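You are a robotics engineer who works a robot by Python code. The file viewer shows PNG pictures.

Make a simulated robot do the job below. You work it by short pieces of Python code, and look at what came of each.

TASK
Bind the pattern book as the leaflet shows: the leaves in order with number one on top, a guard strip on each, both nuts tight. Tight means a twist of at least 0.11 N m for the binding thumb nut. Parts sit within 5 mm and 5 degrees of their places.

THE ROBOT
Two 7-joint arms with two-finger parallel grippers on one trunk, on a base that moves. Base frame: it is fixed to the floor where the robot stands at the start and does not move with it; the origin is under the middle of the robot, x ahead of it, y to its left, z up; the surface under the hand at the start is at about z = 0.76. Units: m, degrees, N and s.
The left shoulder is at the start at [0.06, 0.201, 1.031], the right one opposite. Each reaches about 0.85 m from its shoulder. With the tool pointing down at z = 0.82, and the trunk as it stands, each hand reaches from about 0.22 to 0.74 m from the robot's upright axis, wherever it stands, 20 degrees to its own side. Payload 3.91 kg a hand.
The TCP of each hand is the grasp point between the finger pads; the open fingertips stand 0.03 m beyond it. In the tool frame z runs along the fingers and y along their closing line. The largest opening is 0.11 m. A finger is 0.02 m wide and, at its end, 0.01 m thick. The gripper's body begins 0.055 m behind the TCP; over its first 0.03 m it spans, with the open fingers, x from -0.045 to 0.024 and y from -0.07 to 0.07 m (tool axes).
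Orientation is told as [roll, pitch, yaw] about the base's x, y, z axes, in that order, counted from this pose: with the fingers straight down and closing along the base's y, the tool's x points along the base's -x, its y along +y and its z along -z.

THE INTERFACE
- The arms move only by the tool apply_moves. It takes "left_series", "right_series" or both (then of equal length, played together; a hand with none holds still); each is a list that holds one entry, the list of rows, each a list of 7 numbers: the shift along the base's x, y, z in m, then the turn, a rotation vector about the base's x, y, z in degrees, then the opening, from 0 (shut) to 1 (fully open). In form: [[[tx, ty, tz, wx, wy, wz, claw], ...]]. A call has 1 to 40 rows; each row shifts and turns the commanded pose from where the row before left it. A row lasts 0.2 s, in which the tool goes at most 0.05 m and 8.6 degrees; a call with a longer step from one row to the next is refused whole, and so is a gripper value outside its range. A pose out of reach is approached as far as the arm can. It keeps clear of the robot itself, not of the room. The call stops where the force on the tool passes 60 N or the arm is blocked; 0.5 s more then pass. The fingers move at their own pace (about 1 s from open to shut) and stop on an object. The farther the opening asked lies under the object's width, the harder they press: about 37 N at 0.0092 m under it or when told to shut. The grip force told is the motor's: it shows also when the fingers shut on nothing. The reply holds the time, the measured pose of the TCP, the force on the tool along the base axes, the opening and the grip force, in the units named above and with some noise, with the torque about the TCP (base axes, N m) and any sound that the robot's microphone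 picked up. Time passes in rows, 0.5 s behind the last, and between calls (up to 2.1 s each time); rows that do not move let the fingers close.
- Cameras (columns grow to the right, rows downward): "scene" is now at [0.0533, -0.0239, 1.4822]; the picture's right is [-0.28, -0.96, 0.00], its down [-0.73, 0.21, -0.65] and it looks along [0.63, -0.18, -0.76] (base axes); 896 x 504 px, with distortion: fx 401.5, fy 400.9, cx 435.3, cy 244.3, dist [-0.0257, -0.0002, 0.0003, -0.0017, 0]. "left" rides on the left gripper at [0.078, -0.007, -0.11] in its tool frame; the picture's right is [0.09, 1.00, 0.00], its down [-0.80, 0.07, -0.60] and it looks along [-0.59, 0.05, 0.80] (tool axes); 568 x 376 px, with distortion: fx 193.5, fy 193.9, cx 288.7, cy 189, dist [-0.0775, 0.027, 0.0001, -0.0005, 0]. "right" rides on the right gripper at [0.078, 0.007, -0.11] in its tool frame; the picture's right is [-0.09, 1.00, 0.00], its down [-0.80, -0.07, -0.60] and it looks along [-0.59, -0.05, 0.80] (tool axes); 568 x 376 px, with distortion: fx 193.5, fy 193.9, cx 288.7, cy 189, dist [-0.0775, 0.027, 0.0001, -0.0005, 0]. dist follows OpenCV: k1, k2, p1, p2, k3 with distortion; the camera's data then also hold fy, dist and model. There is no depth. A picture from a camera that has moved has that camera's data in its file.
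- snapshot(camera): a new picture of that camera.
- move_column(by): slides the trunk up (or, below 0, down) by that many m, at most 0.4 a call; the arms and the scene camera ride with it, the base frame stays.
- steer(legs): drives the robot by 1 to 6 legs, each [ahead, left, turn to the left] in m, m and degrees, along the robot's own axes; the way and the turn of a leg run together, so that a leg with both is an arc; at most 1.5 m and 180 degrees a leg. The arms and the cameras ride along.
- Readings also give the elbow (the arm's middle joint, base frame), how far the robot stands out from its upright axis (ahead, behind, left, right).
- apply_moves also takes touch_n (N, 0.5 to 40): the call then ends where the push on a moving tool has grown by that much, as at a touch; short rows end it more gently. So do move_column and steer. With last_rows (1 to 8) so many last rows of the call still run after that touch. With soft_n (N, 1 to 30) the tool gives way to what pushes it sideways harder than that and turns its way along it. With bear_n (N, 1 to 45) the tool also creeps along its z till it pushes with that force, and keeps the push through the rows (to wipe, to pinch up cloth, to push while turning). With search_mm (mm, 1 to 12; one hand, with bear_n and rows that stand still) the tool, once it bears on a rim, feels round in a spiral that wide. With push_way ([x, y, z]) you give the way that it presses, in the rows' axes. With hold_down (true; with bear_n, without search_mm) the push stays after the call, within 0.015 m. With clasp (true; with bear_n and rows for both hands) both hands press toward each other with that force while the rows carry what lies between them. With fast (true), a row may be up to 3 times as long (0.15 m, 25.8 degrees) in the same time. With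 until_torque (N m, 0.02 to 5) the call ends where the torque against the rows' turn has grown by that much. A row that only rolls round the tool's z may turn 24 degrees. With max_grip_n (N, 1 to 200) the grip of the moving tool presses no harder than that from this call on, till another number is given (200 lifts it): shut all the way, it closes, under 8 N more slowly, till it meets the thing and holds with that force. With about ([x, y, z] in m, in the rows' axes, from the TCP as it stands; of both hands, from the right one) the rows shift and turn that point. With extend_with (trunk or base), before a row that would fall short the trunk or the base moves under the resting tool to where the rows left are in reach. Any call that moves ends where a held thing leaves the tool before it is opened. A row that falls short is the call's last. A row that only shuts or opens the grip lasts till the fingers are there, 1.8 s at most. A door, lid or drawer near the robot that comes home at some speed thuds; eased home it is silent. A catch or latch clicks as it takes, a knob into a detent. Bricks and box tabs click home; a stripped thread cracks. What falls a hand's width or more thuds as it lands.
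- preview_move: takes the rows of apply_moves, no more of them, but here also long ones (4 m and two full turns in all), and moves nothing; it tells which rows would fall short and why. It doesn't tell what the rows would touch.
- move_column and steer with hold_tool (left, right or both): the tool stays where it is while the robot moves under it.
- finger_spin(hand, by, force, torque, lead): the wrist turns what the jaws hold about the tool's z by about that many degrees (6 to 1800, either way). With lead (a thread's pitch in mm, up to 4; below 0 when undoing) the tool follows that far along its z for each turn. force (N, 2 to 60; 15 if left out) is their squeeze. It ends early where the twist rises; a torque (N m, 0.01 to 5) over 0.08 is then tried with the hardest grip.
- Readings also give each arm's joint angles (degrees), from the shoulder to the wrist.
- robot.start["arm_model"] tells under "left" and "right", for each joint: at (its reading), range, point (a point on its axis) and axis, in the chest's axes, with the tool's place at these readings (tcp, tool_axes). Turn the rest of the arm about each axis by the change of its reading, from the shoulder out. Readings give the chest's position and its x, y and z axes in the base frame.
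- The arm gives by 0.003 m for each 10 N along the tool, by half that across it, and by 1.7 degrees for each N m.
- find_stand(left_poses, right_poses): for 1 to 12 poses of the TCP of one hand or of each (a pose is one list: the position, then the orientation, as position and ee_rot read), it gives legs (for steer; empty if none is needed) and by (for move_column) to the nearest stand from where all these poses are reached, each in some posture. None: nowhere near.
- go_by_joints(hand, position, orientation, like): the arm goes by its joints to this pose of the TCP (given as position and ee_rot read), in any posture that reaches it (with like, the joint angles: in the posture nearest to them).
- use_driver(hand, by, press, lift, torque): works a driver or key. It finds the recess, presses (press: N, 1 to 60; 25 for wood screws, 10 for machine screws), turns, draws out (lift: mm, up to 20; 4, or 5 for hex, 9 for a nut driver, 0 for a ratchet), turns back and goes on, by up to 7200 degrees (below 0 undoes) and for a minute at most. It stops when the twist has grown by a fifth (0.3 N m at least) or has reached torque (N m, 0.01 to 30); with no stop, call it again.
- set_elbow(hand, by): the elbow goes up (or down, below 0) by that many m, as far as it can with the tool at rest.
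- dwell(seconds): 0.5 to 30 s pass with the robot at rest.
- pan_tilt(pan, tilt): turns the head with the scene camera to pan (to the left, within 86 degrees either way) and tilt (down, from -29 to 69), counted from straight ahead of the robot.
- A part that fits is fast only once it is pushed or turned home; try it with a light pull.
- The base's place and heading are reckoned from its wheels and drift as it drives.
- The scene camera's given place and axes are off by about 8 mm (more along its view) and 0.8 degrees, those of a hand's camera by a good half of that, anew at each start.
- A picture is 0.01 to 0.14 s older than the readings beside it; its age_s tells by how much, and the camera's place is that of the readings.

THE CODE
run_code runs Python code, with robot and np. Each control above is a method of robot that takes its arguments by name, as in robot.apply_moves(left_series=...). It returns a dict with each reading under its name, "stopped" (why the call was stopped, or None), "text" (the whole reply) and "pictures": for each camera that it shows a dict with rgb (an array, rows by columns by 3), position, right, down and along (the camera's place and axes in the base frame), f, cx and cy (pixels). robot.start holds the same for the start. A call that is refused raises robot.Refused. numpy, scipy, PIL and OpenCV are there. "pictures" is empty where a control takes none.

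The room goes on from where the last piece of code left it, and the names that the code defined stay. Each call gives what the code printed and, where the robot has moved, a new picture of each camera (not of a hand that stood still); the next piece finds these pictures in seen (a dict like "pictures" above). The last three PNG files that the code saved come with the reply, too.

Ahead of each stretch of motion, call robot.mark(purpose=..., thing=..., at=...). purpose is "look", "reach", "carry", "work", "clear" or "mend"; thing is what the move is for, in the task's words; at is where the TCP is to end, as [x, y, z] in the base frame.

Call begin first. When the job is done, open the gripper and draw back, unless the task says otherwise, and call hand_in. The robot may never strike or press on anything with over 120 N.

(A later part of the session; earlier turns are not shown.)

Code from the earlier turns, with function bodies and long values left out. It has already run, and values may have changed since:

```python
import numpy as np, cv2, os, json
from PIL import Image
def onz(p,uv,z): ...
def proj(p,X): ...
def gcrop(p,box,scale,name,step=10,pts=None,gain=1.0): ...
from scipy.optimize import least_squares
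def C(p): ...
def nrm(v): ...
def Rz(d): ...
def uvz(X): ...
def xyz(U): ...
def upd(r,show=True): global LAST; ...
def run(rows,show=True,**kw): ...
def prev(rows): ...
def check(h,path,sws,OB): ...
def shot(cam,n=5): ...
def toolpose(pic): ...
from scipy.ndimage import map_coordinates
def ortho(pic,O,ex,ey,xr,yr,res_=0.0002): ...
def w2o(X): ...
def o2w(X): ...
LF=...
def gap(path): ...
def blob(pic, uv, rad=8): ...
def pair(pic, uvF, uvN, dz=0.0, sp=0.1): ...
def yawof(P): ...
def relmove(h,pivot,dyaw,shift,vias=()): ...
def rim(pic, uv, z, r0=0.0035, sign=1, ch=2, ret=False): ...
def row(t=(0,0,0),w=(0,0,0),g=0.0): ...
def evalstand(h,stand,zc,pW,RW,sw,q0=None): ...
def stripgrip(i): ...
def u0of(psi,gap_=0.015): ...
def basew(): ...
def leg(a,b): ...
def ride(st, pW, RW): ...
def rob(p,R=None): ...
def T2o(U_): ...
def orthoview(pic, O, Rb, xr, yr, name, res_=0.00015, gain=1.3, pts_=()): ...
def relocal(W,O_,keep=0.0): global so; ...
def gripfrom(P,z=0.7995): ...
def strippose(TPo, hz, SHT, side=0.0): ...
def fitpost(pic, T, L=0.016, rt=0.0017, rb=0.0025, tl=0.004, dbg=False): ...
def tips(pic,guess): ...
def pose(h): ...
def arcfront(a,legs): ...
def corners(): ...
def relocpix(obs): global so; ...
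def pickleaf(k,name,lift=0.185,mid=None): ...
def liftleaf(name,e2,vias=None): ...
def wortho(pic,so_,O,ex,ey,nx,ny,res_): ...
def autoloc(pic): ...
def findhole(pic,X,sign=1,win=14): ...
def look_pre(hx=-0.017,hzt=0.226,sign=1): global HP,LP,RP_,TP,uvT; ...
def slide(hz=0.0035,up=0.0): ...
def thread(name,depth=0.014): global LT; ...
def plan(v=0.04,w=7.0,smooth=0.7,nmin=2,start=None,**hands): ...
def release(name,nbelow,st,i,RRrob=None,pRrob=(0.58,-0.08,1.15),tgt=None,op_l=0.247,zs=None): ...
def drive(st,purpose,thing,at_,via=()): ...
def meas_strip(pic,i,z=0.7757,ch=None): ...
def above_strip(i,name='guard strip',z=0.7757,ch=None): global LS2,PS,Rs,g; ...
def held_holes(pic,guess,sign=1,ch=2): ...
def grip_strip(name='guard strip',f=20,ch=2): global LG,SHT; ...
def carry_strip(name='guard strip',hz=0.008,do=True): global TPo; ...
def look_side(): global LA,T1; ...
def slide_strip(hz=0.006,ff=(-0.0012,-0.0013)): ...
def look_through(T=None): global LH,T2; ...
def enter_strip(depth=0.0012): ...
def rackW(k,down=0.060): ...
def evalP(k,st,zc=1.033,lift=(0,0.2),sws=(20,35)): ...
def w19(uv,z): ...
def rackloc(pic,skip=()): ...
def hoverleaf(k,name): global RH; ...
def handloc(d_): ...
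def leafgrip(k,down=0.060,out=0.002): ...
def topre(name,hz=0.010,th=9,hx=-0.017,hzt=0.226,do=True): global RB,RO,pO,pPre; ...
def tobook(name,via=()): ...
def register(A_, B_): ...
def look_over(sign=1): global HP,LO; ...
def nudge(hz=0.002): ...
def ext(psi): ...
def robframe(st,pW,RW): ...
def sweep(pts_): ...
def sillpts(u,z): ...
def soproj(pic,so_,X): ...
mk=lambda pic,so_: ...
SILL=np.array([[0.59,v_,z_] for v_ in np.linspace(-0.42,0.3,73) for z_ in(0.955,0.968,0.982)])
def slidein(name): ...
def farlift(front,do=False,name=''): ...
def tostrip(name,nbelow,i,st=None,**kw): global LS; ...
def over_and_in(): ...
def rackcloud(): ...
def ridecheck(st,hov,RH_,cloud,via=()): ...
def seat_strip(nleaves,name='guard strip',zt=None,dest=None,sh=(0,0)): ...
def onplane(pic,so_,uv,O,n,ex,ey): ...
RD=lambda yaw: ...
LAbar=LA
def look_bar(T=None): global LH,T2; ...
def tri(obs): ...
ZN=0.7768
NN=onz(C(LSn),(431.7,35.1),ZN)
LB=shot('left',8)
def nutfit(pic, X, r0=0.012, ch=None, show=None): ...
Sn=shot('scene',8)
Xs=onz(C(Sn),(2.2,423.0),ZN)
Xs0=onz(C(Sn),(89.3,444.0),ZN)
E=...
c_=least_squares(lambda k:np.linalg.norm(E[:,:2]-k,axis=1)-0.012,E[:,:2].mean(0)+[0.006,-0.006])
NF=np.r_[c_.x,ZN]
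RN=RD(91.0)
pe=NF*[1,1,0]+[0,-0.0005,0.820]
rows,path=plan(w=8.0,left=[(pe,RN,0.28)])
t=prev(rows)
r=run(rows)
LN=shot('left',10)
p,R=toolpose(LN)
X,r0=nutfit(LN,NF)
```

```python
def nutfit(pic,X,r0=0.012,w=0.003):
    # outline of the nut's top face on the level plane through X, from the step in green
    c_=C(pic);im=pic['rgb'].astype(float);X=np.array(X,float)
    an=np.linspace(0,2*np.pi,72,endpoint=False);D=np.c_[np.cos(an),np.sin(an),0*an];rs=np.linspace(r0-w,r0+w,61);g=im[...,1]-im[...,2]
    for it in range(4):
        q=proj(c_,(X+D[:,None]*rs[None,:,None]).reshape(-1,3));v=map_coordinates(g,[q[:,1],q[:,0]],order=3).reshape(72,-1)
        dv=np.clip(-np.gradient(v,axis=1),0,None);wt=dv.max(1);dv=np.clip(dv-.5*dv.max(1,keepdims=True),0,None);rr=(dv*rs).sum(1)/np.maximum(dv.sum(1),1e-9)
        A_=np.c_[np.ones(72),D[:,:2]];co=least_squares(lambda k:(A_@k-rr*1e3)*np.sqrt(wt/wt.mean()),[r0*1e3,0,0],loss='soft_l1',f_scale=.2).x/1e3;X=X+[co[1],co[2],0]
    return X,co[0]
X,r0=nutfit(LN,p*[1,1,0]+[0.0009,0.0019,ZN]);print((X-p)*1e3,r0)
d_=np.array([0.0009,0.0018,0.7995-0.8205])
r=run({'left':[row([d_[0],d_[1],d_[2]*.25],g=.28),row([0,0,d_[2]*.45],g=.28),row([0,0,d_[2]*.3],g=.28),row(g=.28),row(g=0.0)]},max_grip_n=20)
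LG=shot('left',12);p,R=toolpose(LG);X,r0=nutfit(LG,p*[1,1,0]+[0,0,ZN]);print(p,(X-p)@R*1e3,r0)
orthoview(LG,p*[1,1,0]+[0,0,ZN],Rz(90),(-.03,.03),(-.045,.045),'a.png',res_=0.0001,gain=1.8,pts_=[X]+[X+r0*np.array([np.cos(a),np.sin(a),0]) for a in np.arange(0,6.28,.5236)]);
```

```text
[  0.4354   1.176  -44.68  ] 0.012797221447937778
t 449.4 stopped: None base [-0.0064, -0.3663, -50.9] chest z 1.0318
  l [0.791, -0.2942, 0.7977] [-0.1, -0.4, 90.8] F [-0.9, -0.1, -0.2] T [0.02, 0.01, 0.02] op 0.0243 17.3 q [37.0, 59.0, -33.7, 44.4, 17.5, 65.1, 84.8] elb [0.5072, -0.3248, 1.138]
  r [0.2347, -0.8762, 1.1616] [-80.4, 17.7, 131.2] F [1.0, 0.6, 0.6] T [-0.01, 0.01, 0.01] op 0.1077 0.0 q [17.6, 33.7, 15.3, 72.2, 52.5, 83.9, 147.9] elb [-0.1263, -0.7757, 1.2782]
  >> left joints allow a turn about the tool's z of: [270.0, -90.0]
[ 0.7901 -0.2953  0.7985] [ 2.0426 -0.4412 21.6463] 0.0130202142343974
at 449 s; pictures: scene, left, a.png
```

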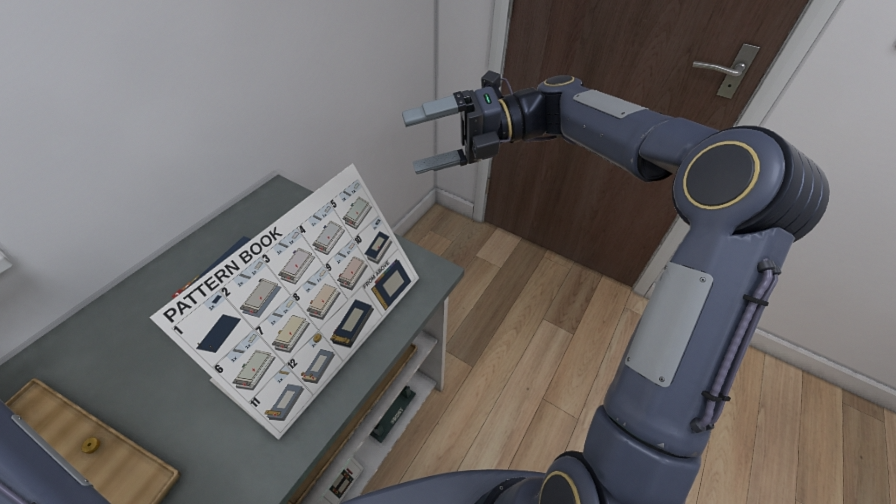

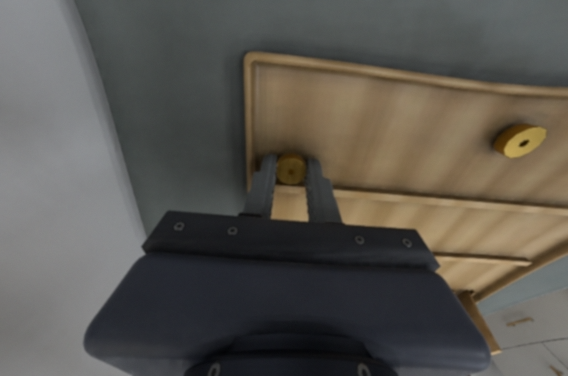

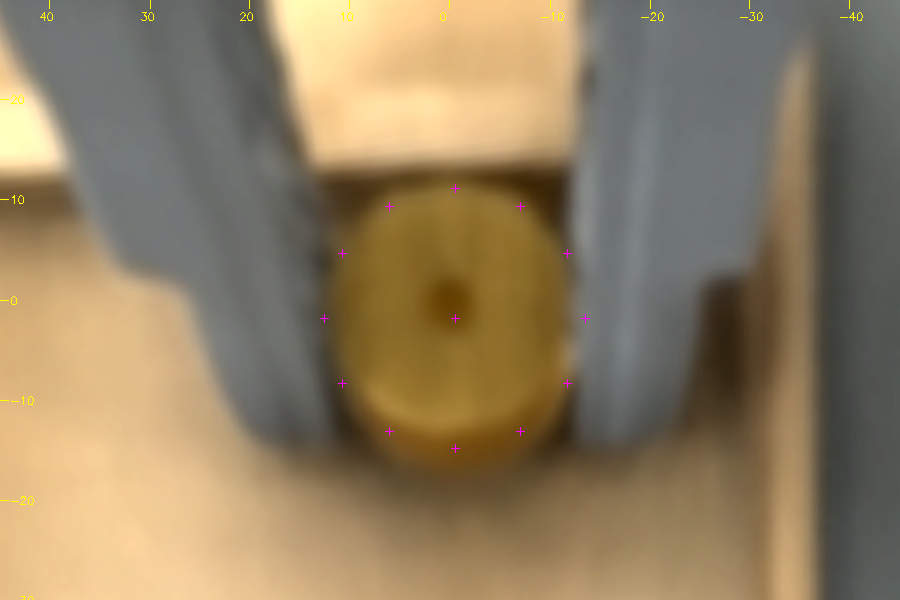

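```python
NT=np.array([0.0004,0.0,0.0217]);HN=0.010
TR_=np.array([[0.6821,-0.5922,0.8076],[0.5821,-0.5887,0.8076]])
RP=RD(88.0);pe=TR_[0]+[0,0,0.006+HN]-RP@NT
p,R=pose('left')
rows,path=plan(smooth=.5,left=[(p+[0,0,0.04],R,0.0,0.025),(pe+[0.012,0.04,0.012],RP,0.0),(pe,RP,0.0,0.02)])
check('left',path,(3,),w2o(xyz(SILL)));check('left',path,(3,),w2o(xyz(LF)));t=prev(rows);assert 'every row' in t['text']
robot.mark(purpose='carry',thing='binding thumb nut',at=list(map(float,pe-[0,0,0.009])))
r=run(rows)
LQ=shot('left',16);p,R=toolpose(LQ);print(p)
orthoview(LQ,TR_.mean(0)*[1,1,0]+[0,0,0.7965],Rz(88),(-.08,.04),(-.10,.10),'a.png',res_=0.00015,gain=1.5,pts_=[onz(C(LQ),proj(C(LQ),t_),0.7965) for t_ in TR_]);
```

```text
left sw 3 clear [0.362 0.342 0.059 0.037 0.035] err 0.0 qmin [  9.  49. -19.  44.  -4.  62.  93.] qmax [ 44.  57. -12.  59.  -3.  66. 121.]
  left sw 3 clear [0.129 0.109 0.068 0.131 0.138] err 0.0 qmin [  9.  49. -19.  44.  -4.  62.  93.] qmax [ 44.  57. -12.  59.  -3.  66. 121.]
preview: every row is in reach
t 453.0 stopped: None base [-0.0064, -0.3663, -50.9] chest z 1.0318
  l [0.6838, -0.5925, 0.8438] [0.2, 0.0, 88.0] F [0.1, -0.1, -0.6] T [-0.04, 0.01, 0.01] op 0.024 18.6 q [2.7, 60.0, -36.1, 53.8, 13.4, 64.6, 113.1] elb [0.4271, -0.4685, 1.1855]
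  r [0.2341, -0.8768, 1.1615] [-80.4, 17.7, 131.1] F [-0.5, 0.5, 0.0] T [0.02, 0.03, 0.03] op 0.1077 0.2 q [17.6, 33.7, 15.3, 72.3, 52.6, 83.9, 147.9] elb [-0.1255, -0.7747, 1.2786]
  >> left joints allow a turn about the tool's z of: [310.0, -70.0]
[ 0.6839 -0.5916  0.8458]
at 453 s; pictures: scene, left, a.png
```

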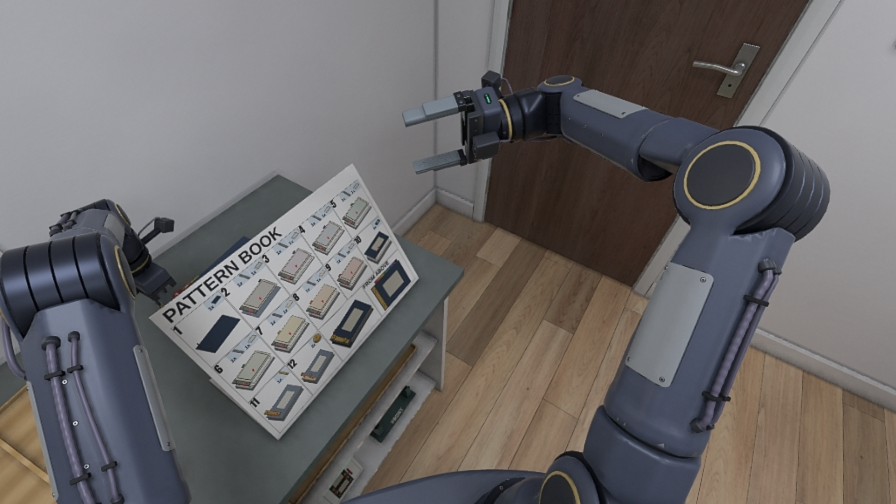

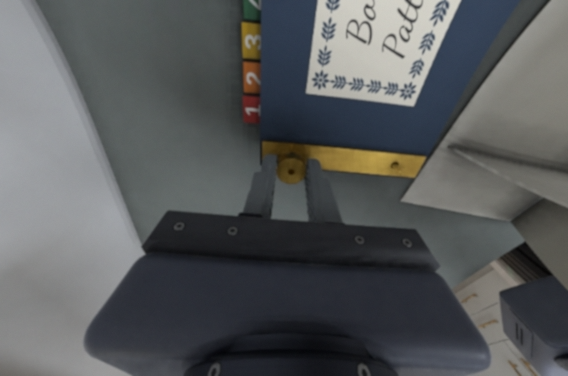

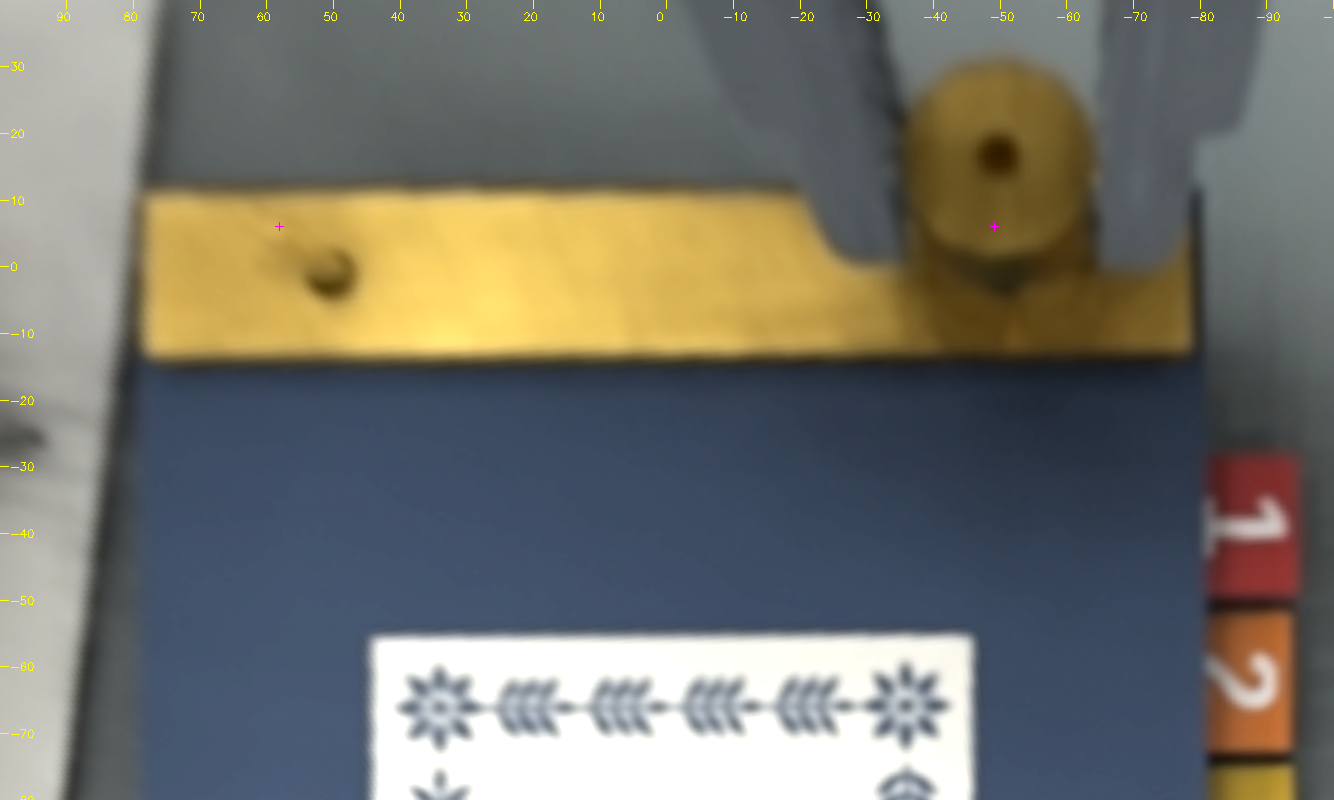

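```python
bx=nrm(TR_[0]-TR_[1]);by=np.cross([0,0,1],bx);M0=TR_.mean(0)*[1,1,0]
def shifted(pic,d_):
    c_=dict(C(pic));c_['position']=np.array(c_['position'])+d_;return c_
ZL=0.7945
PATCH=[(35,-66),(-34,-66),(0,-66),(35,-100),(-34,-100),(0,-105)]
def matchlabel(ref,pic,dref=np.zeros(3),zl=ZL):
    # where patches of the label in ref lie in pic (both laid on the label's plane); then the camera shift that lines them up
    rs=0.0003;obs=[]
    for a,b in PATCH:
        X=M0+a*1e-3*bx+b*1e-3*by+[0,0,zl]
        q=proj(C(pic),np.array([X+s1*0.016*bx+s2*0.016*by for s1 in(-1,1) for s2 in(-1,1)]))
        if q[:,1].min()<2 or q[:,1].max()>205: continue
        t=ortho(shifted(ref,dref),X,bx,by,(-.012,.01199),(-.012,.01199),rs).astype(np.float32).mean(2);c_=ortho(C(pic),X,bx,by,(-.018,.01799),(-.018,.01799),rs).astype(np.float32).mean(2)
        m=cv2.matchTemplate(c_,t,cv2.TM_CCOEFF_NORMED);_,mx,_,(i,j)=cv2.minMaxLoc(m)
        if mx>.8 and 0<i<40 and 0<j<40:
            di=.5*(m[j,i-1]-m[j,i+1])/(m[j,i-1]-2*m[j,i]+m[j,i+1]);dj=.5*(m[j-1,i]-m[j+1,i])/(m[j-1,i]-2*m[j,i]+m[j+1,i])
            obs.append((X,proj(C(pic),X+(i+di-20)*rs*bx+(j+dj-20)*rs*by)))
    def f(k): 
        c_=shifted(pic,k*1e-3);return np.r_[np.concatenate([proj(c_,X)-uv for X,uv in obs])/0.2,k[2]/1.2]
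    s_=least_squares(f,np.zeros(3));return s_.x*1e-3,len(obs),np.abs(s_.fun[:-1]).max()*0.2
dA=np.zeros(3)
for nm,pic in (('LH',LH),('LB',LB),('LQ',LQ)):
    for zl in (0.7935,0.7955):
        d_,n_,e_=matchlabel(LAbar,pic,zl=zl);print(nm,zl,(d_*1e3).round(2),n_,round(e_,2),end='  ')
        if nm=='LH': print('tips px',proj(shifted(pic,d_),TR_).round(1).tolist(),'seen F 287.6,200.8 N 301.9,77.3')
        elif nm=='LB': print('tips px',proj(shifted(pic,d_),TR_).round(1).tolist(),'seen N 299.7,70.7')
        else: print('post - nut mm',((TR_[0]-(p+d_+R@NT))*1e3).round(2))
d_,_,_=matchlabel(LAbar,LH);dH=d_
d_,n_,e_=matchlabel(LH,LQ,dH);print('via LH',((TR_[0]-(p+d_+R@NT))*1e3).round(2),n_,e_)
gcrop(LB,(280,55,320,90),14,'a.png',step=5);gcrop(LB,(268,162,308,197),14,'b.png',step=5,gain=1.4)
```

```text
LH 0.7935 [ 0.97  0.02 -0.41] 6 0.06  tips px [[287.5, 202.4], [302.3, 77.9]] seen F 287.6,200.8 N 301.9,77.3
LH 0.7955 [ 1.05  0.69 -0.34] 6 0.09  tips px [[286.8, 202.2], [301.2, 77.7]] seen F 287.6,200.8 N 301.9,77.3
LB 0.7935 [-0.52  0.97 -0.87] 6 0.09  tips px [[287.5, 185.7], [300.4, 71.4]] seen N 299.7,70.7
LB 0.7955 [-0.49  1.66 -1.07] 6 0.14  tips px [[286.8, 185.7], [299.4, 71.3]] seen N 299.7,70.7
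LQ 0.7935 [-0.3   0.75 -2.51] 4 0.22  post - nut mm [ -1.4   -0.9  -14.02]
LQ 0.7955 [-1.64  2.35 -2.16] 3 0.17  post - nut mm [ -0.06  -2.5  -14.37]
via LH [ -0.64  -1.76 -13.89] 4 0.1597410024886443
at 453 s; pictures: a.png, b.png
```

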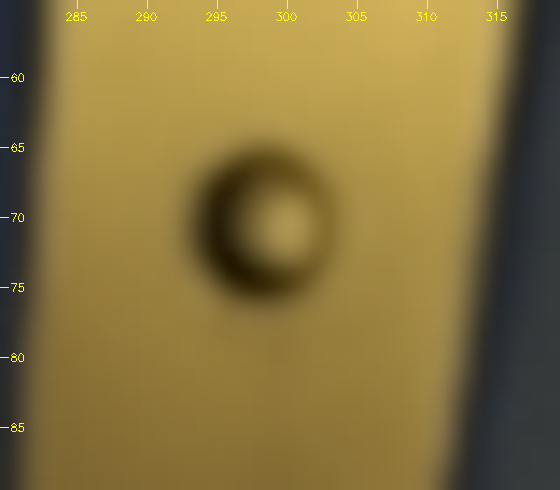

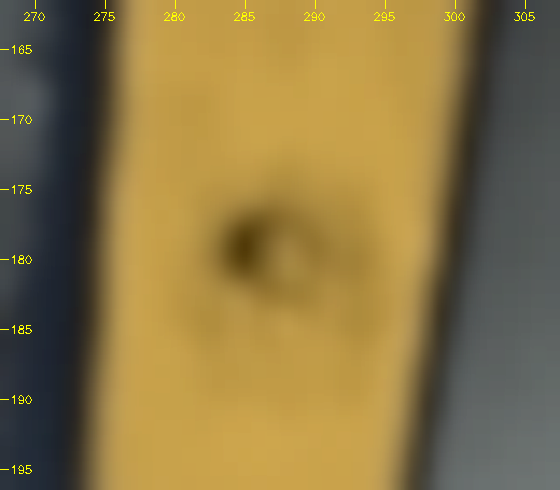

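```python
r=run({'left':[row([-0.0009,-0.0014,-0.0008]),row([0,0,-0.002]),row([0,0,-0.0015]),row([0,0,-0.0015]),row([0,0,-0.0015]),row([0,0,-0.0015]),row([0,0,-0.0015])]},touch_n=3.5)
def nutstate(i=0,name='a.png'):
    global LQ2,dQ
    LQ2=shot('left',16);p,R=toolpose(LQ2);dQ,n_,e_=matchlabel(LAbar,LQ2,zl=0.7943)
    print('shift',(dQ*1e3).round(2),n_,round(e_,2),'post - nut top mm',((TR_[i]-(p+dQ+R@NT))*1e3).round(2),'tcp',(p+dQ).round(4))
    gcrop(LQ2,(255,130,335,200),12,name,step=5,gain=1.7,pts=[proj(C(LQ2),p+R@NT),proj(shifted(LQ2,dQ),TR_[i])])
nutstate()
```

```text
t 454.9 stopped: stopped in row 7 (left hand): the force on the tool changed by as much as was asked; the commanded pose now lies on the row's line, as far along as the tool got base [-0.0064, -0.3663, -50.9] chest z 1.0317
  l [0.6828, -0.5931, 0.8393] [0.2, 0.0, 88.0] F [-1.3, 1.1, -0.3] T [-0.01, -0.01, -0.02] op 0.024 18.5 q [2.8, 60.5, -36.0, 53.9, 13.6, 64.0, 113.2] elb [0.4295, -0.4681, 1.1821]
  r [0.2341, -0.8768, 1.1615] [-80.4, 17.7, 131.1] F [1.0, 0.4, 0.0] T [-0.03, 0.0, -0.02] op 0.1077 0.0 q [17.6, 33.7, 15.3, 72.3, 52.6, 83.9, 147.9] elb [-0.1255, -0.7747, 1.2786]
  >> left joints allow a turn about the tool's z of: [310.0, -70.0]
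  >> stopped in row 7 (left hand): the force on the tool changed by as much as was asked; the commanded pose now lies on the row's line, as far along as the tool got
shift [-1.54  1.45 -2.58] 4 0.24 post - nut top mm [-0.02 -0.58 -8.65] tcp [ 0.6822 -0.5912  0.8379]
at 455 s; pictures: scene, left, a.png
```

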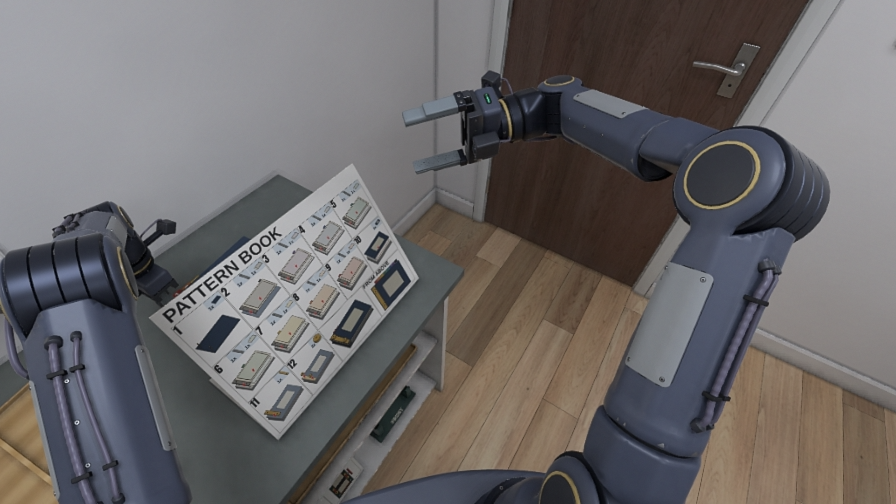

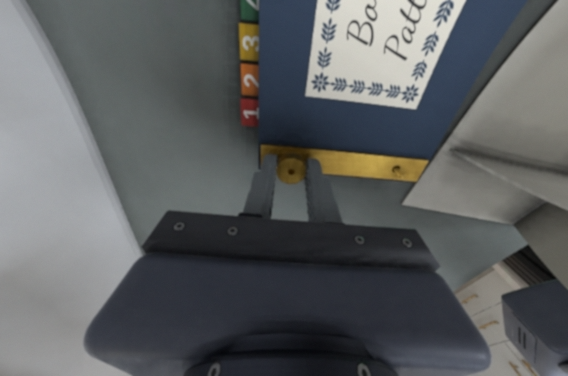

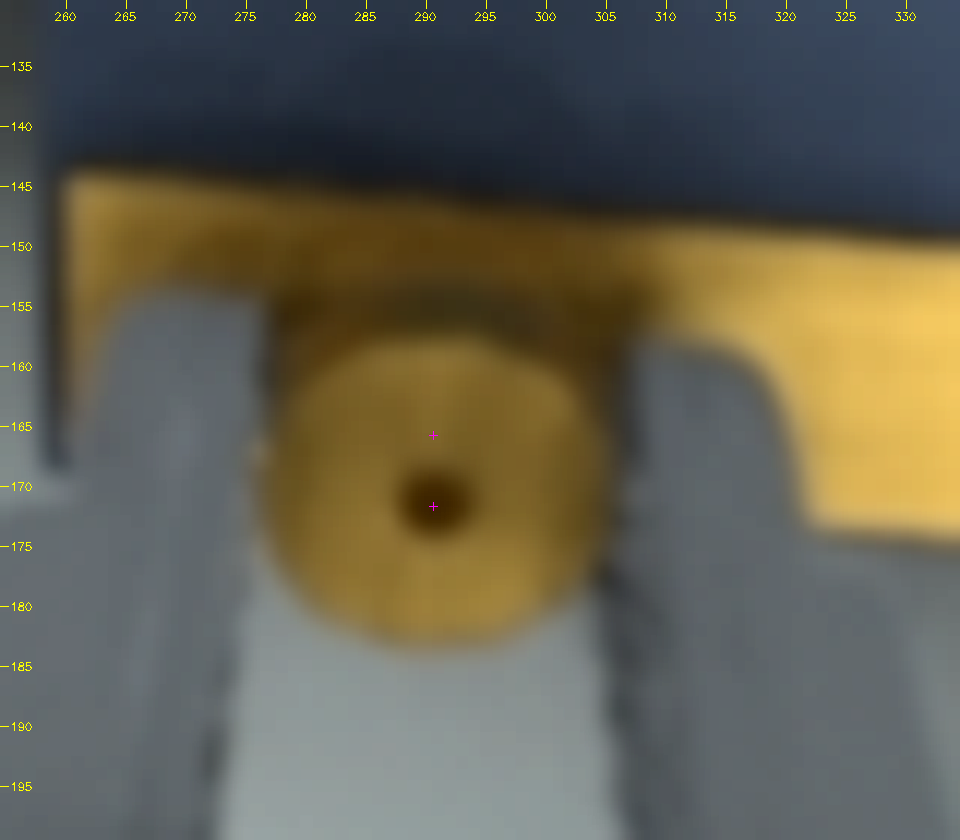

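```python
p,R=pose('left')
robot.mark(purpose='work',thing='binding thumb nut',at=list(map(float,p-[0,0,0.008])))
w=R[:,2]
r=run({'left':[row(w=w*a) for a in (8,16,22,22,22,22,22,22,16,8)]},bear_n=4,until_torque=0.09)
LQ3=shot('left',12);p3,R3=toolpose(LQ3);print(p3,p)
gcrop(LQ3,(170,120,340,230),7,'a.png',step=10,gain=1.6,pts=[proj(C(LQ3),p3+R3@NT)])
```

```text
t 457.5 stopped: None base [-0.0064, -0.3663, -50.9] chest z 1.0318
  l [0.6836, -0.591, 0.8364] [-0.7, 0.4, -92.2] F [-1.0, 0.5, 0.9] T [0.05, 0.06, -0.01] op 0.024 18.2 q [17.1, 57.2, -1.5, 52.9, -19.6, 65.5, -51.6] elb [0.4682, -0.4079, 1.1719]
  r [0.2342, -0.8767, 1.1616] [-80.4, 17.7, 131.1] F [-0.6, 0.9, 0.6] T [-0.01, 0.02, 0.01] op 0.1077 0.0 q [17.6, 33.7, 15.3, 72.3, 52.5, 83.9, 147.9] elb [-0.1255, -0.7747, 1.2786]
  >> left joints allow a turn about the tool's z of: [130.0, -250.0]
[ 0.6838 -0.5928  0.8351] [ 0.6837 -0.5927  0.8405]
at 458 s; pictures: scene, left, a.png
```

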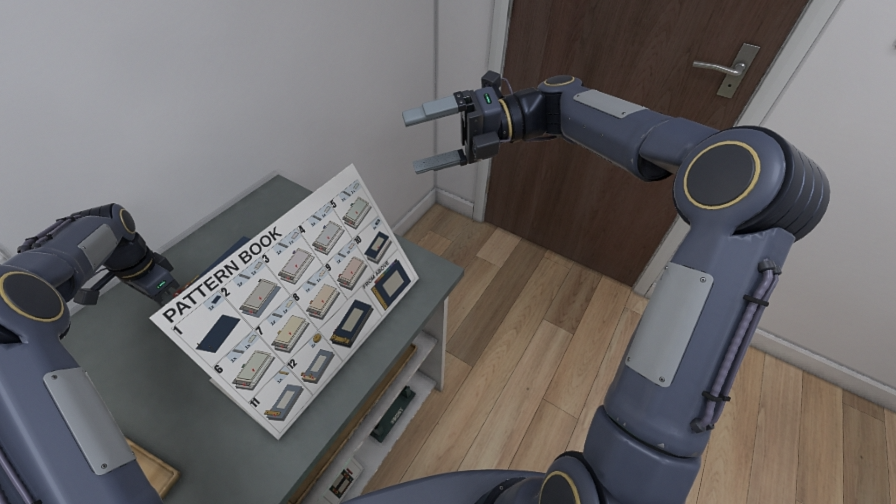

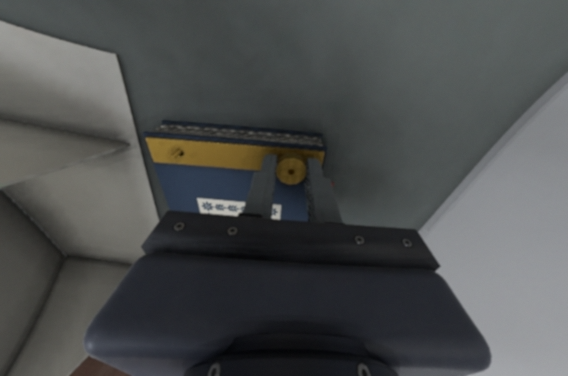

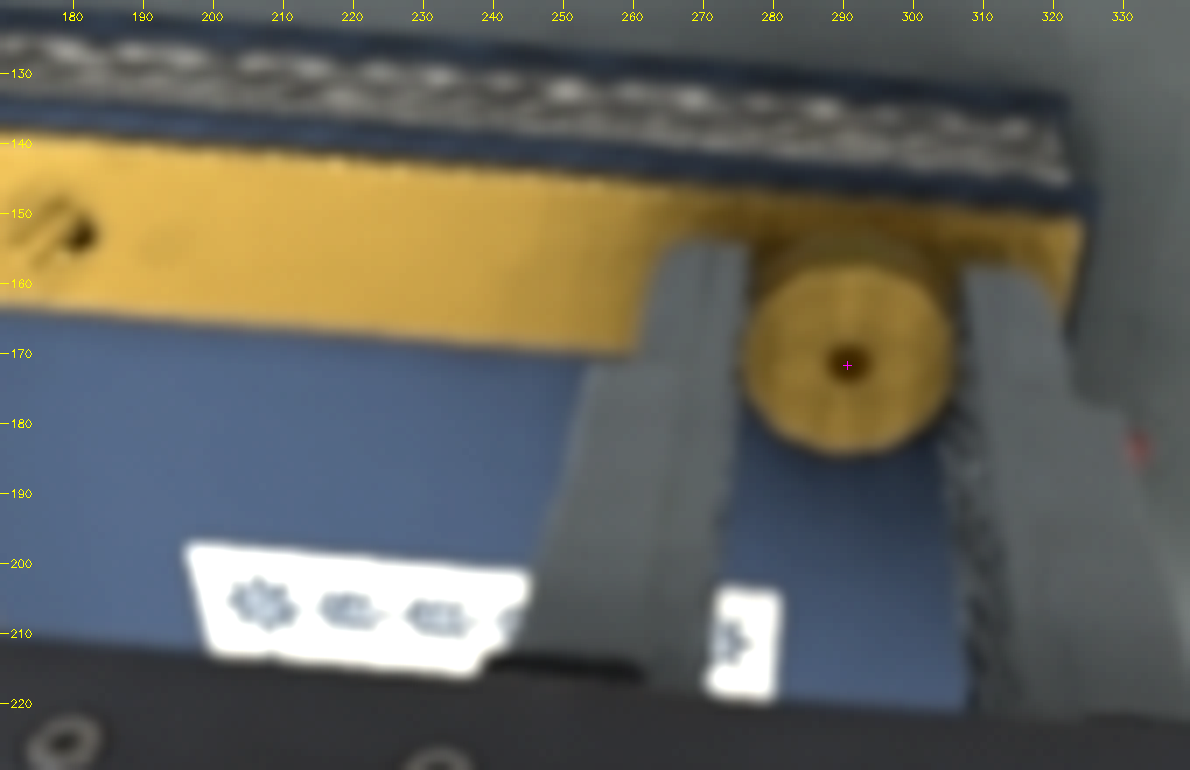

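```python
def barfit(pic,z0=0.797,ends=((-10,-4),(-10,-4)),show=None):
    # length of the bar laid on the plane z0 -> true plane height; centre
    c_=C(pic);im=pic['rgb'].astype(float);g=im[...,0]-im[...,2];out=[]
    for s_,(a,b) in zip((1,-1),ends):
        ts=np.linspace(0.070,0.086,161);e=[]
        for w_ in np.linspace(a,b,7):
            q=proj(c_,M0+[0,0,z0]+s_*ts[:,None]*bx+w_*1e-3*by);v=map_coordinates(g,[q[:,1],q[:,0]],order=3);dv=np.clip(-np.gradient(v),0,None);dv=np.clip(dv-.5*dv.max(),0,None);e.append((dv*ts).sum()/dv.sum())
        out.append(s_*np.median(e))
    L=out[0]-out[1];cz=c_['position'][2];return L,np.mean(out),cz
# true length from the top view of the held bar (holes 100 mm apart there)
for nm,pic,ends in (('LQ',LQ,((-11,-6),(-8,8))),('LQ2',LQ2,((-11,-7),(-8,8))),('LQ3',LQ3,((7,10),(-8,8)))):
    L,c_,cz=barfit(pic,ends=ends);zb=cz-(cz-0.797)*0.1555/L;pp=toolpose(pic)[0]
    print(nm,round(L,4),'bar z',round(zb,4),'tcp above bar mm',round((pp[2]-zb)*1e3,1),'nut bottom above bar',round((pp[2]-zb-0.0317)*1e3,1))
orthoview(LQ3,M0+[0,0,0.797],Rz(88),(-.04,.04),(-.10,.10),'a.png',res_=0.00015,gain=1.5);
```

```text
LQ 0.1567 bar z 0.7983 tcp above bar mm 47.6 nut bottom above bar 15.9
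LQ2 0.1568 bar z 0.7983 tcp above bar mm 42.2 nut bottom above bar 10.5
LQ3 0.1542 bar z 0.7957 tcp above bar mm 39.4 nut bottom above bar 7.7
at 458 s; pictures: a.png
```

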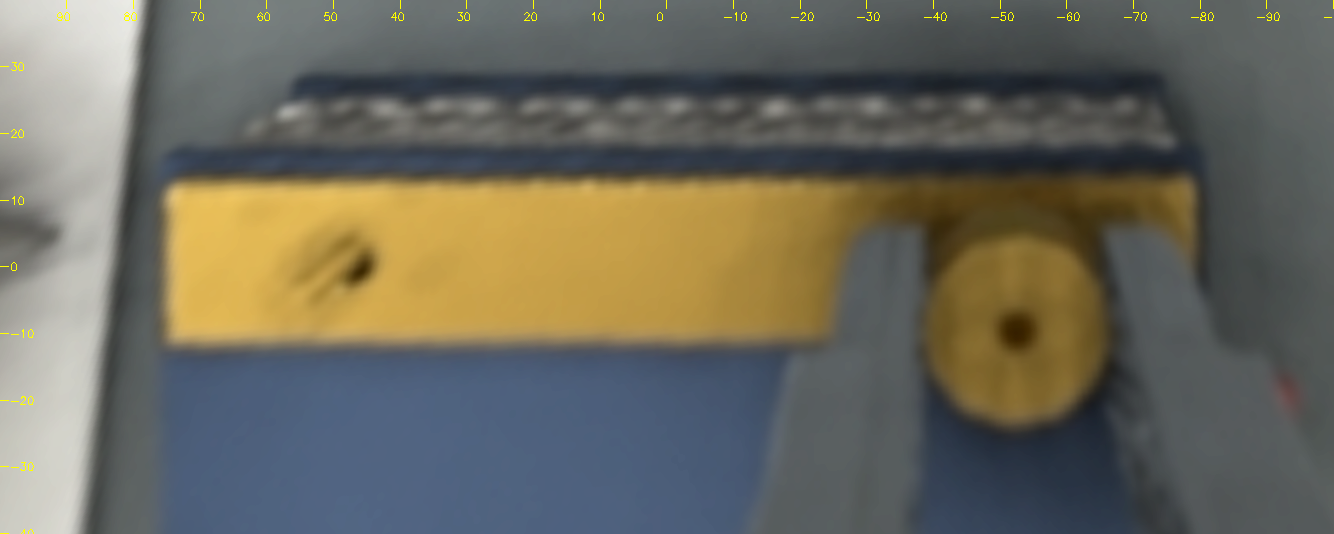

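```python
r=upd(robot.finger_spin(hand='left',by=720,force=15,torque=0.16,lead=1.0))
LQ4=shot('left',12);p4,R4=toolpose(LQ4);print(p4)
gcrop(LQ4,(170,120,340,230),7,'a.png',step=10,gain=1.6,pts=[proj(C(LQ4),p4+R4@NT)])
```

```text
t 504.4 stopped: None base [-0.0064, -0.3663, -50.9] chest z 1.0318
  l [0.6835, -0.5932, 0.8339] [-0.8, 0.6, -93.0] F [-0.6, -0.2, -0.6] T [0.01, 0.01, 0.02] op 0.0379 0.2 q [16.2, 57.8, -3.4, 52.1, -17.9, 65.7, -53.1] elb [0.4664, -0.4124, 1.1764]
  r [0.2343, -0.8766, 1.1615] [-80.4, 17.7, 131.1] F [0.0, -0.9, 0.1] T [-0.01, 0.03, -0.01] op 0.1077 0.1 q [17.6, 33.7, 15.3, 72.3, 52.6, 83.9, 147.9] elb [-0.1255, -0.7747, 1.2786]
  >> fingers rolled: 720.0
  >> strokes: 6
[ 0.683  -0.594   0.8342]
at 504 s; pictures: scene, left, a.png
```

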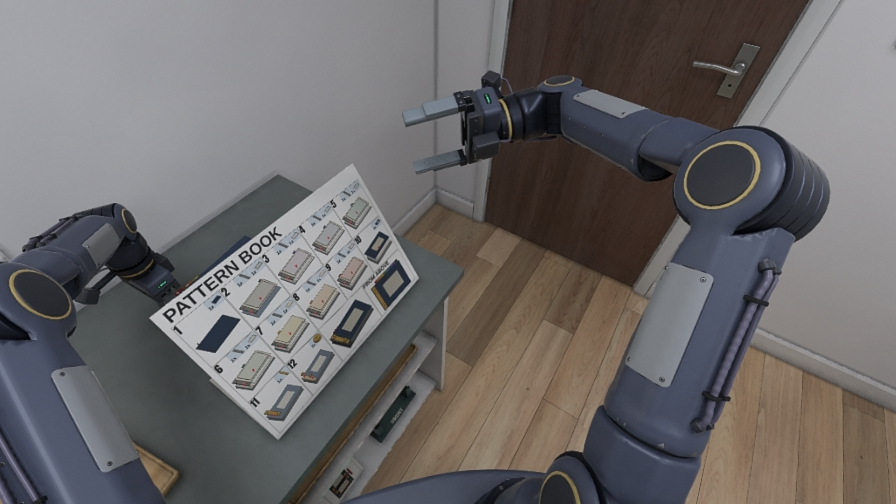

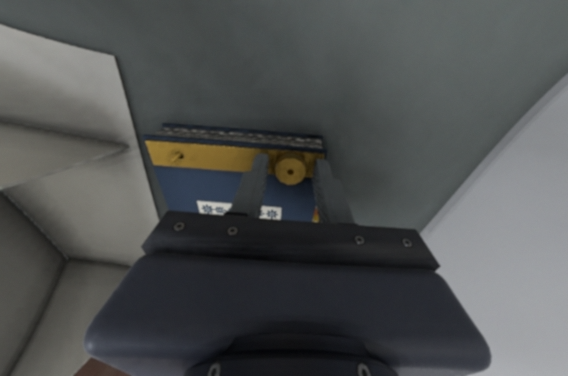

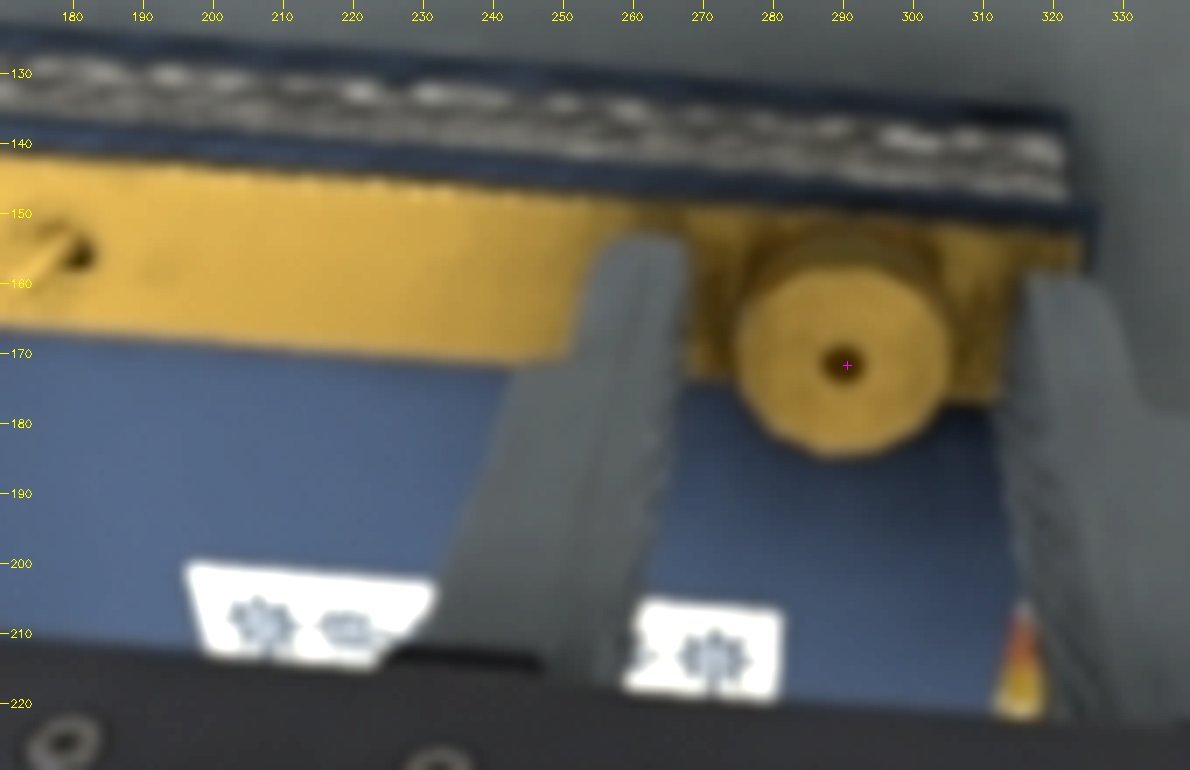

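```python
def regbook(ref,pic,pts,sz=0.007,rs=0.00025):
    obs=[]
    for a,b,z in pts:
        X=M0+a*1e-3*bx+b*1e-3*by+[0,0,z]
        t=ortho(C(ref),X,bx,by,(-sz,sz-1e-6),(-sz,sz-1e-6),rs).astype(np.float32);c_=ortho(C(pic),X,bx,by,(-sz-.005,sz+.005-1e-6),(-sz-.005,sz+.005-1e-6),rs).astype(np.float32)
        m=cv2.matchTemplate(c_,t,cv2.TM_CCOEFF_NORMED);_,mx,_,(i,j)=cv2.minMaxLoc(m)
        if mx>.85 and 0<i<40 and 0<j<40:
            di=.5*(m[j,i-1]-m[j,i+1])/(m[j,i-1]-2*m[j,i]+m[j,i+1]);dj=.5*(m[j-1,i]-m[j+1,i])/(m[j-1,i]-2*m[j,i]+m[j+1,i])
            obs.append((X,proj(C(pic),X+(i+di-20)*rs*bx+(j+dj-20)*rs*by)));print((a,b,z),round((i+di-20)*rs*1e3,2),round((j+dj-20)*rs*1e3,2),round(mx,2))
    def f(k):
        c_=shifted(pic,k[:3]*1e-3);return np.concatenate([proj(c_,M0+Rz(k[3])@(X-M0))-uv for X,uv in obs])
    s_=least_squares(f,np.zeros(4),loss='soft_l1',f_scale=.2);print(s_.x.round(2),s_.fun.round(2));return s_.x
k=regbook(LQ3,LQ4,[(-75,13,.796),(-75,-11,.796),(79,13,.796),(-42,-56,.794),(48,-56,.794),(-78,18,.762),(82,18,.762)],sz=0.005)
def hole(pic,uv):
    g=cv2.GaussianBlur(pic['rgb'][...,1].astype(float),(0,0),.6);u,v=np.round(uv).astype(int);yy,xx=np.mgrid[v-5:v+6,u-5:u+6];w=g[yy,xx];w=np.clip((np.median(w)+w.min())/2-w,0,None);return np.array([(w*xx).sum(),(w*yy).sum()])/w.sum()
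h3,h4=hole(LQ3,(290.6,171.5)),hole(LQ4,(290,171.7));print(h3,h4)
z3=p3[2]-0.0217;A3=onz(C(LQ3),h3,z3);A4=M0+Rz(k[3])@(A3-M0);c4=shifted(LQ4,k[:3]*1e-3)
s_=least_squares(lambda z:proj(c4,A4+[0,0,z[0]*1e-3])-h4,[0]);print('nut moved mm',s_.x,s_.fun,'tool moved',(p4+k[:3]*1e-3-p3)*1e3)
```

```text
(-75, 13, 0.796) -1.57 -2.06 0.99
(-75, -11, 0.796) -1.78 -2.33 1.0
(79, 13, 0.796) -0.79 -3.17 0.86
(-42, -56, 0.794) -1.78 -3.02 1.0
(48, -56, 0.794) -1.11 -3.59 1.0
(-78, 18, 0.762) -0.97 -2.02 1.0
(82, 18, 0.762) -0.24 -2.78 0.99
[ 0.83  2.08 -1.14 -0.35] [ 0.03  0.1   0.05  0.01  0.43 -0.03 -0.   -0.11  0.03 -0.12 -0.43 -0.04 -0.22  0.2 ]
[290.7998 171.4993] [289.9753 171.6065]
nut moved mm [-4.1196] [0.7443 0.0129] tool moved [ 0.0507  0.9182 -2.0121]
at 504 s; pictures: none, as the robot has not moved
```

```python
A_=[]
for pic in (LQ3,LQ4):
    L,c_,cz=barfit(pic,ends=((7,10),(-8,8)));zb=cz-(cz-0.797)*0.1555/L;pp,RR=toolpose(pic);print(round(L,4),'bar z',round(zb,4),'tcp above bar',round((pp[2]-zb)*1e3,1),'cam',((C(pic)['position']-M0)@Rz(88)).round(4))
    A_.append(orthoview(pic,M0+[0,0,zb+0.011],Rz(88),(-.025,.03),(-.085,.085),None,res_=0.00012,gain=1.5))
Image.fromarray(np.vstack(A_)).save('a.png')
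for pic,h_ in ((LQ3,h3),(LQ4,h4)):
    pp,RR=toolpose(pic);X=onz(C(pic),h_,pp[2]-0.0217);im=pic['rgb'].astype(float)[...,1];e=[]
    for s_ in (1,-1):
        ts=np.linspace(0.009,0.016,141);v=0
        for a in np.radians([-30,-15,0,15,30]):
            d_=s_*(np.cos(a)*by+np.sin(a)*bx);q=proj(C(pic),X+ts[:,None]*d_);v=v+map_coordinates(im,[q[:,1],q[:,0]],order=3)
        dv=np.clip(-np.gradient(v),0,None);dv=np.clip(dv-.5*dv.max(),0,None);e.append((dv*ts).sum()/dv.sum())
    print('nut across mm',np.round(np.array(e)*1e3,2),round(sum(e)*1e3,2))
```

```text
0.1542 bar z 0.7957 tcp above bar 39.4 cam [ 0.0815 -0.0445  0.9494]
0.1552 bar z 0.7967 tcp above bar 37.5 cam [ 0.0797 -0.0451  0.9491]
nut across mm [12.67 12.55] 25.21
nut across mm [12.47 12.52] 24.99
at 504 s; pictures: a.png
```

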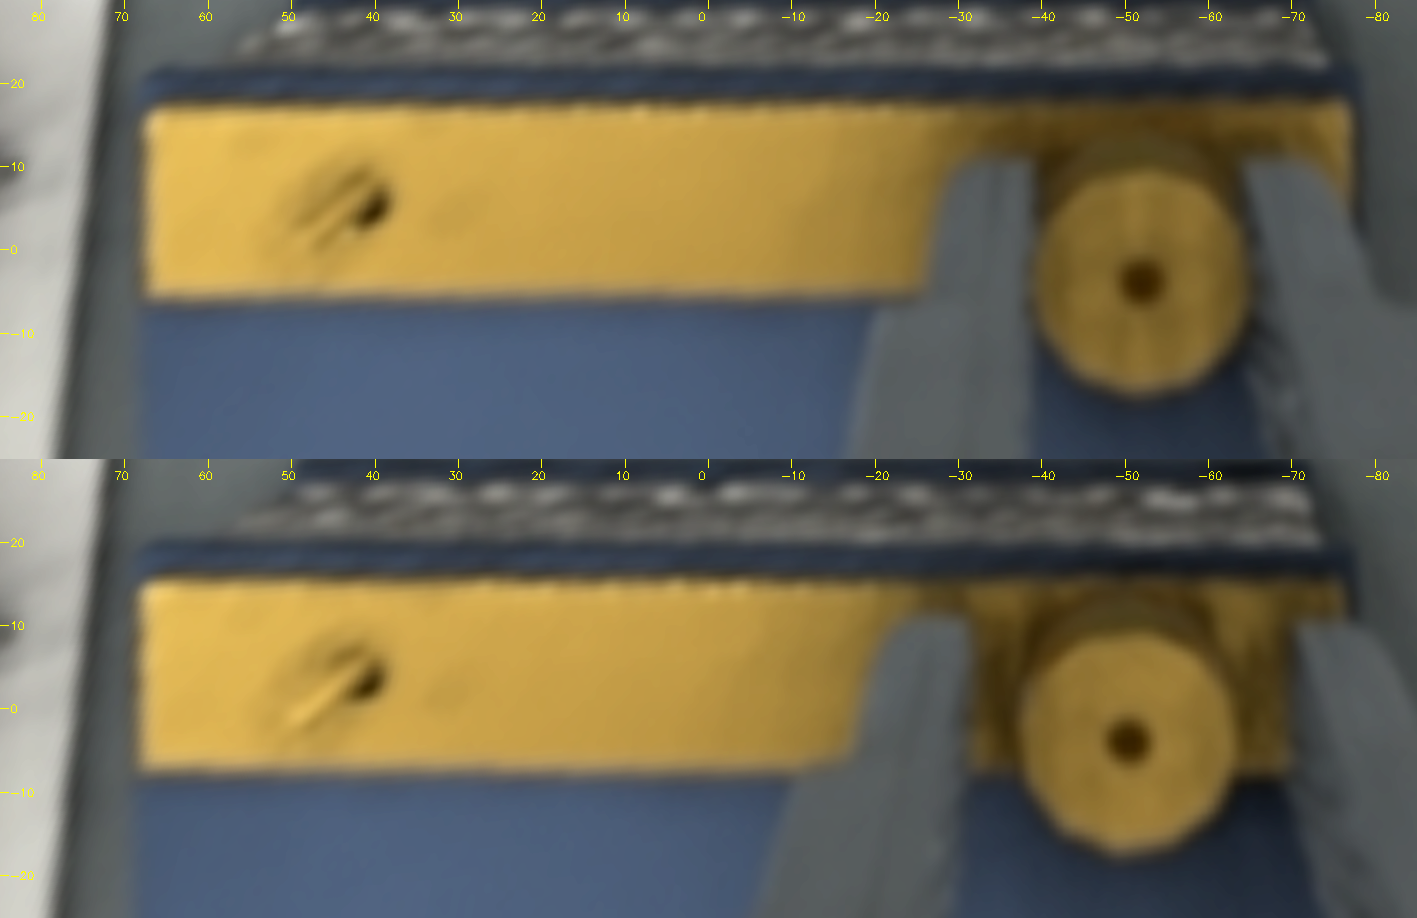

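```python
r=upd(robot.finger_spin(hand='left',by=1440,force=15,torque=0.17,lead=1.2));print({k:v for k,v in r.items() if not k.startswith(('left','right','chest','text','pictures'))})
LQ5=shot('left',12);p5,R5=toolpose(LQ5);print(p5)
gcrop(LQ5,(170,120,340,230),7,'b.png',step=10,gain=1.6,pts=[proj(C(LQ5),p5+R5@NT)])
```

```text
t 568.6 stopped: the twist at the wrist rose to the torque asked for base [-0.0064, -0.3663, -50.9] chest z 1.0318
  l [0.6841, -0.5933, 0.8323] [-0.1, 1.0, -32.8] F [-0.6, -0.2, -0.5] T [0.0, 0.0, -0.01] op 0.0382 0.0 q [11.4, 58.6, -15.2, 52.2, -6.5, 64.5, 1.8] elb [0.4555, -0.4344, 1.1757]
  r [0.2342, -0.8767, 1.1615] [-80.4, 17.7, 131.1] F [-0.6, 0.0, -0.6] T [0.03, 0.02, 0.0] op 0.1077 0.0 q [17.6, 33.7, 15.3, 72.3, 52.6, 83.9, 147.9] elb [-0.1255, -0.7747, 1.2786]
  >> fingers rolled: 833.0
  >> strokes: 8
  >> stopped: the twist at the wrist rose to the torque asked for
{'stopped': 'the twist at the wrist rose to the torque asked for', 'time_s': 568.6, 'trunk travel left (down, up)': [-0.476, 0.114], 'robot x, y, heading': [-0.0064, -0.3663, -50.9], 'stands out': [0.662, 0.287, 0.453, 0.419], 'head pan, tilt': [-15.0, 48.0], 'fingers rolled': 833.0, 'strokes': 8}
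[ 0.6848 -0.5944  0.8334]
at 569 s; pictures: scene, left, b.png
```

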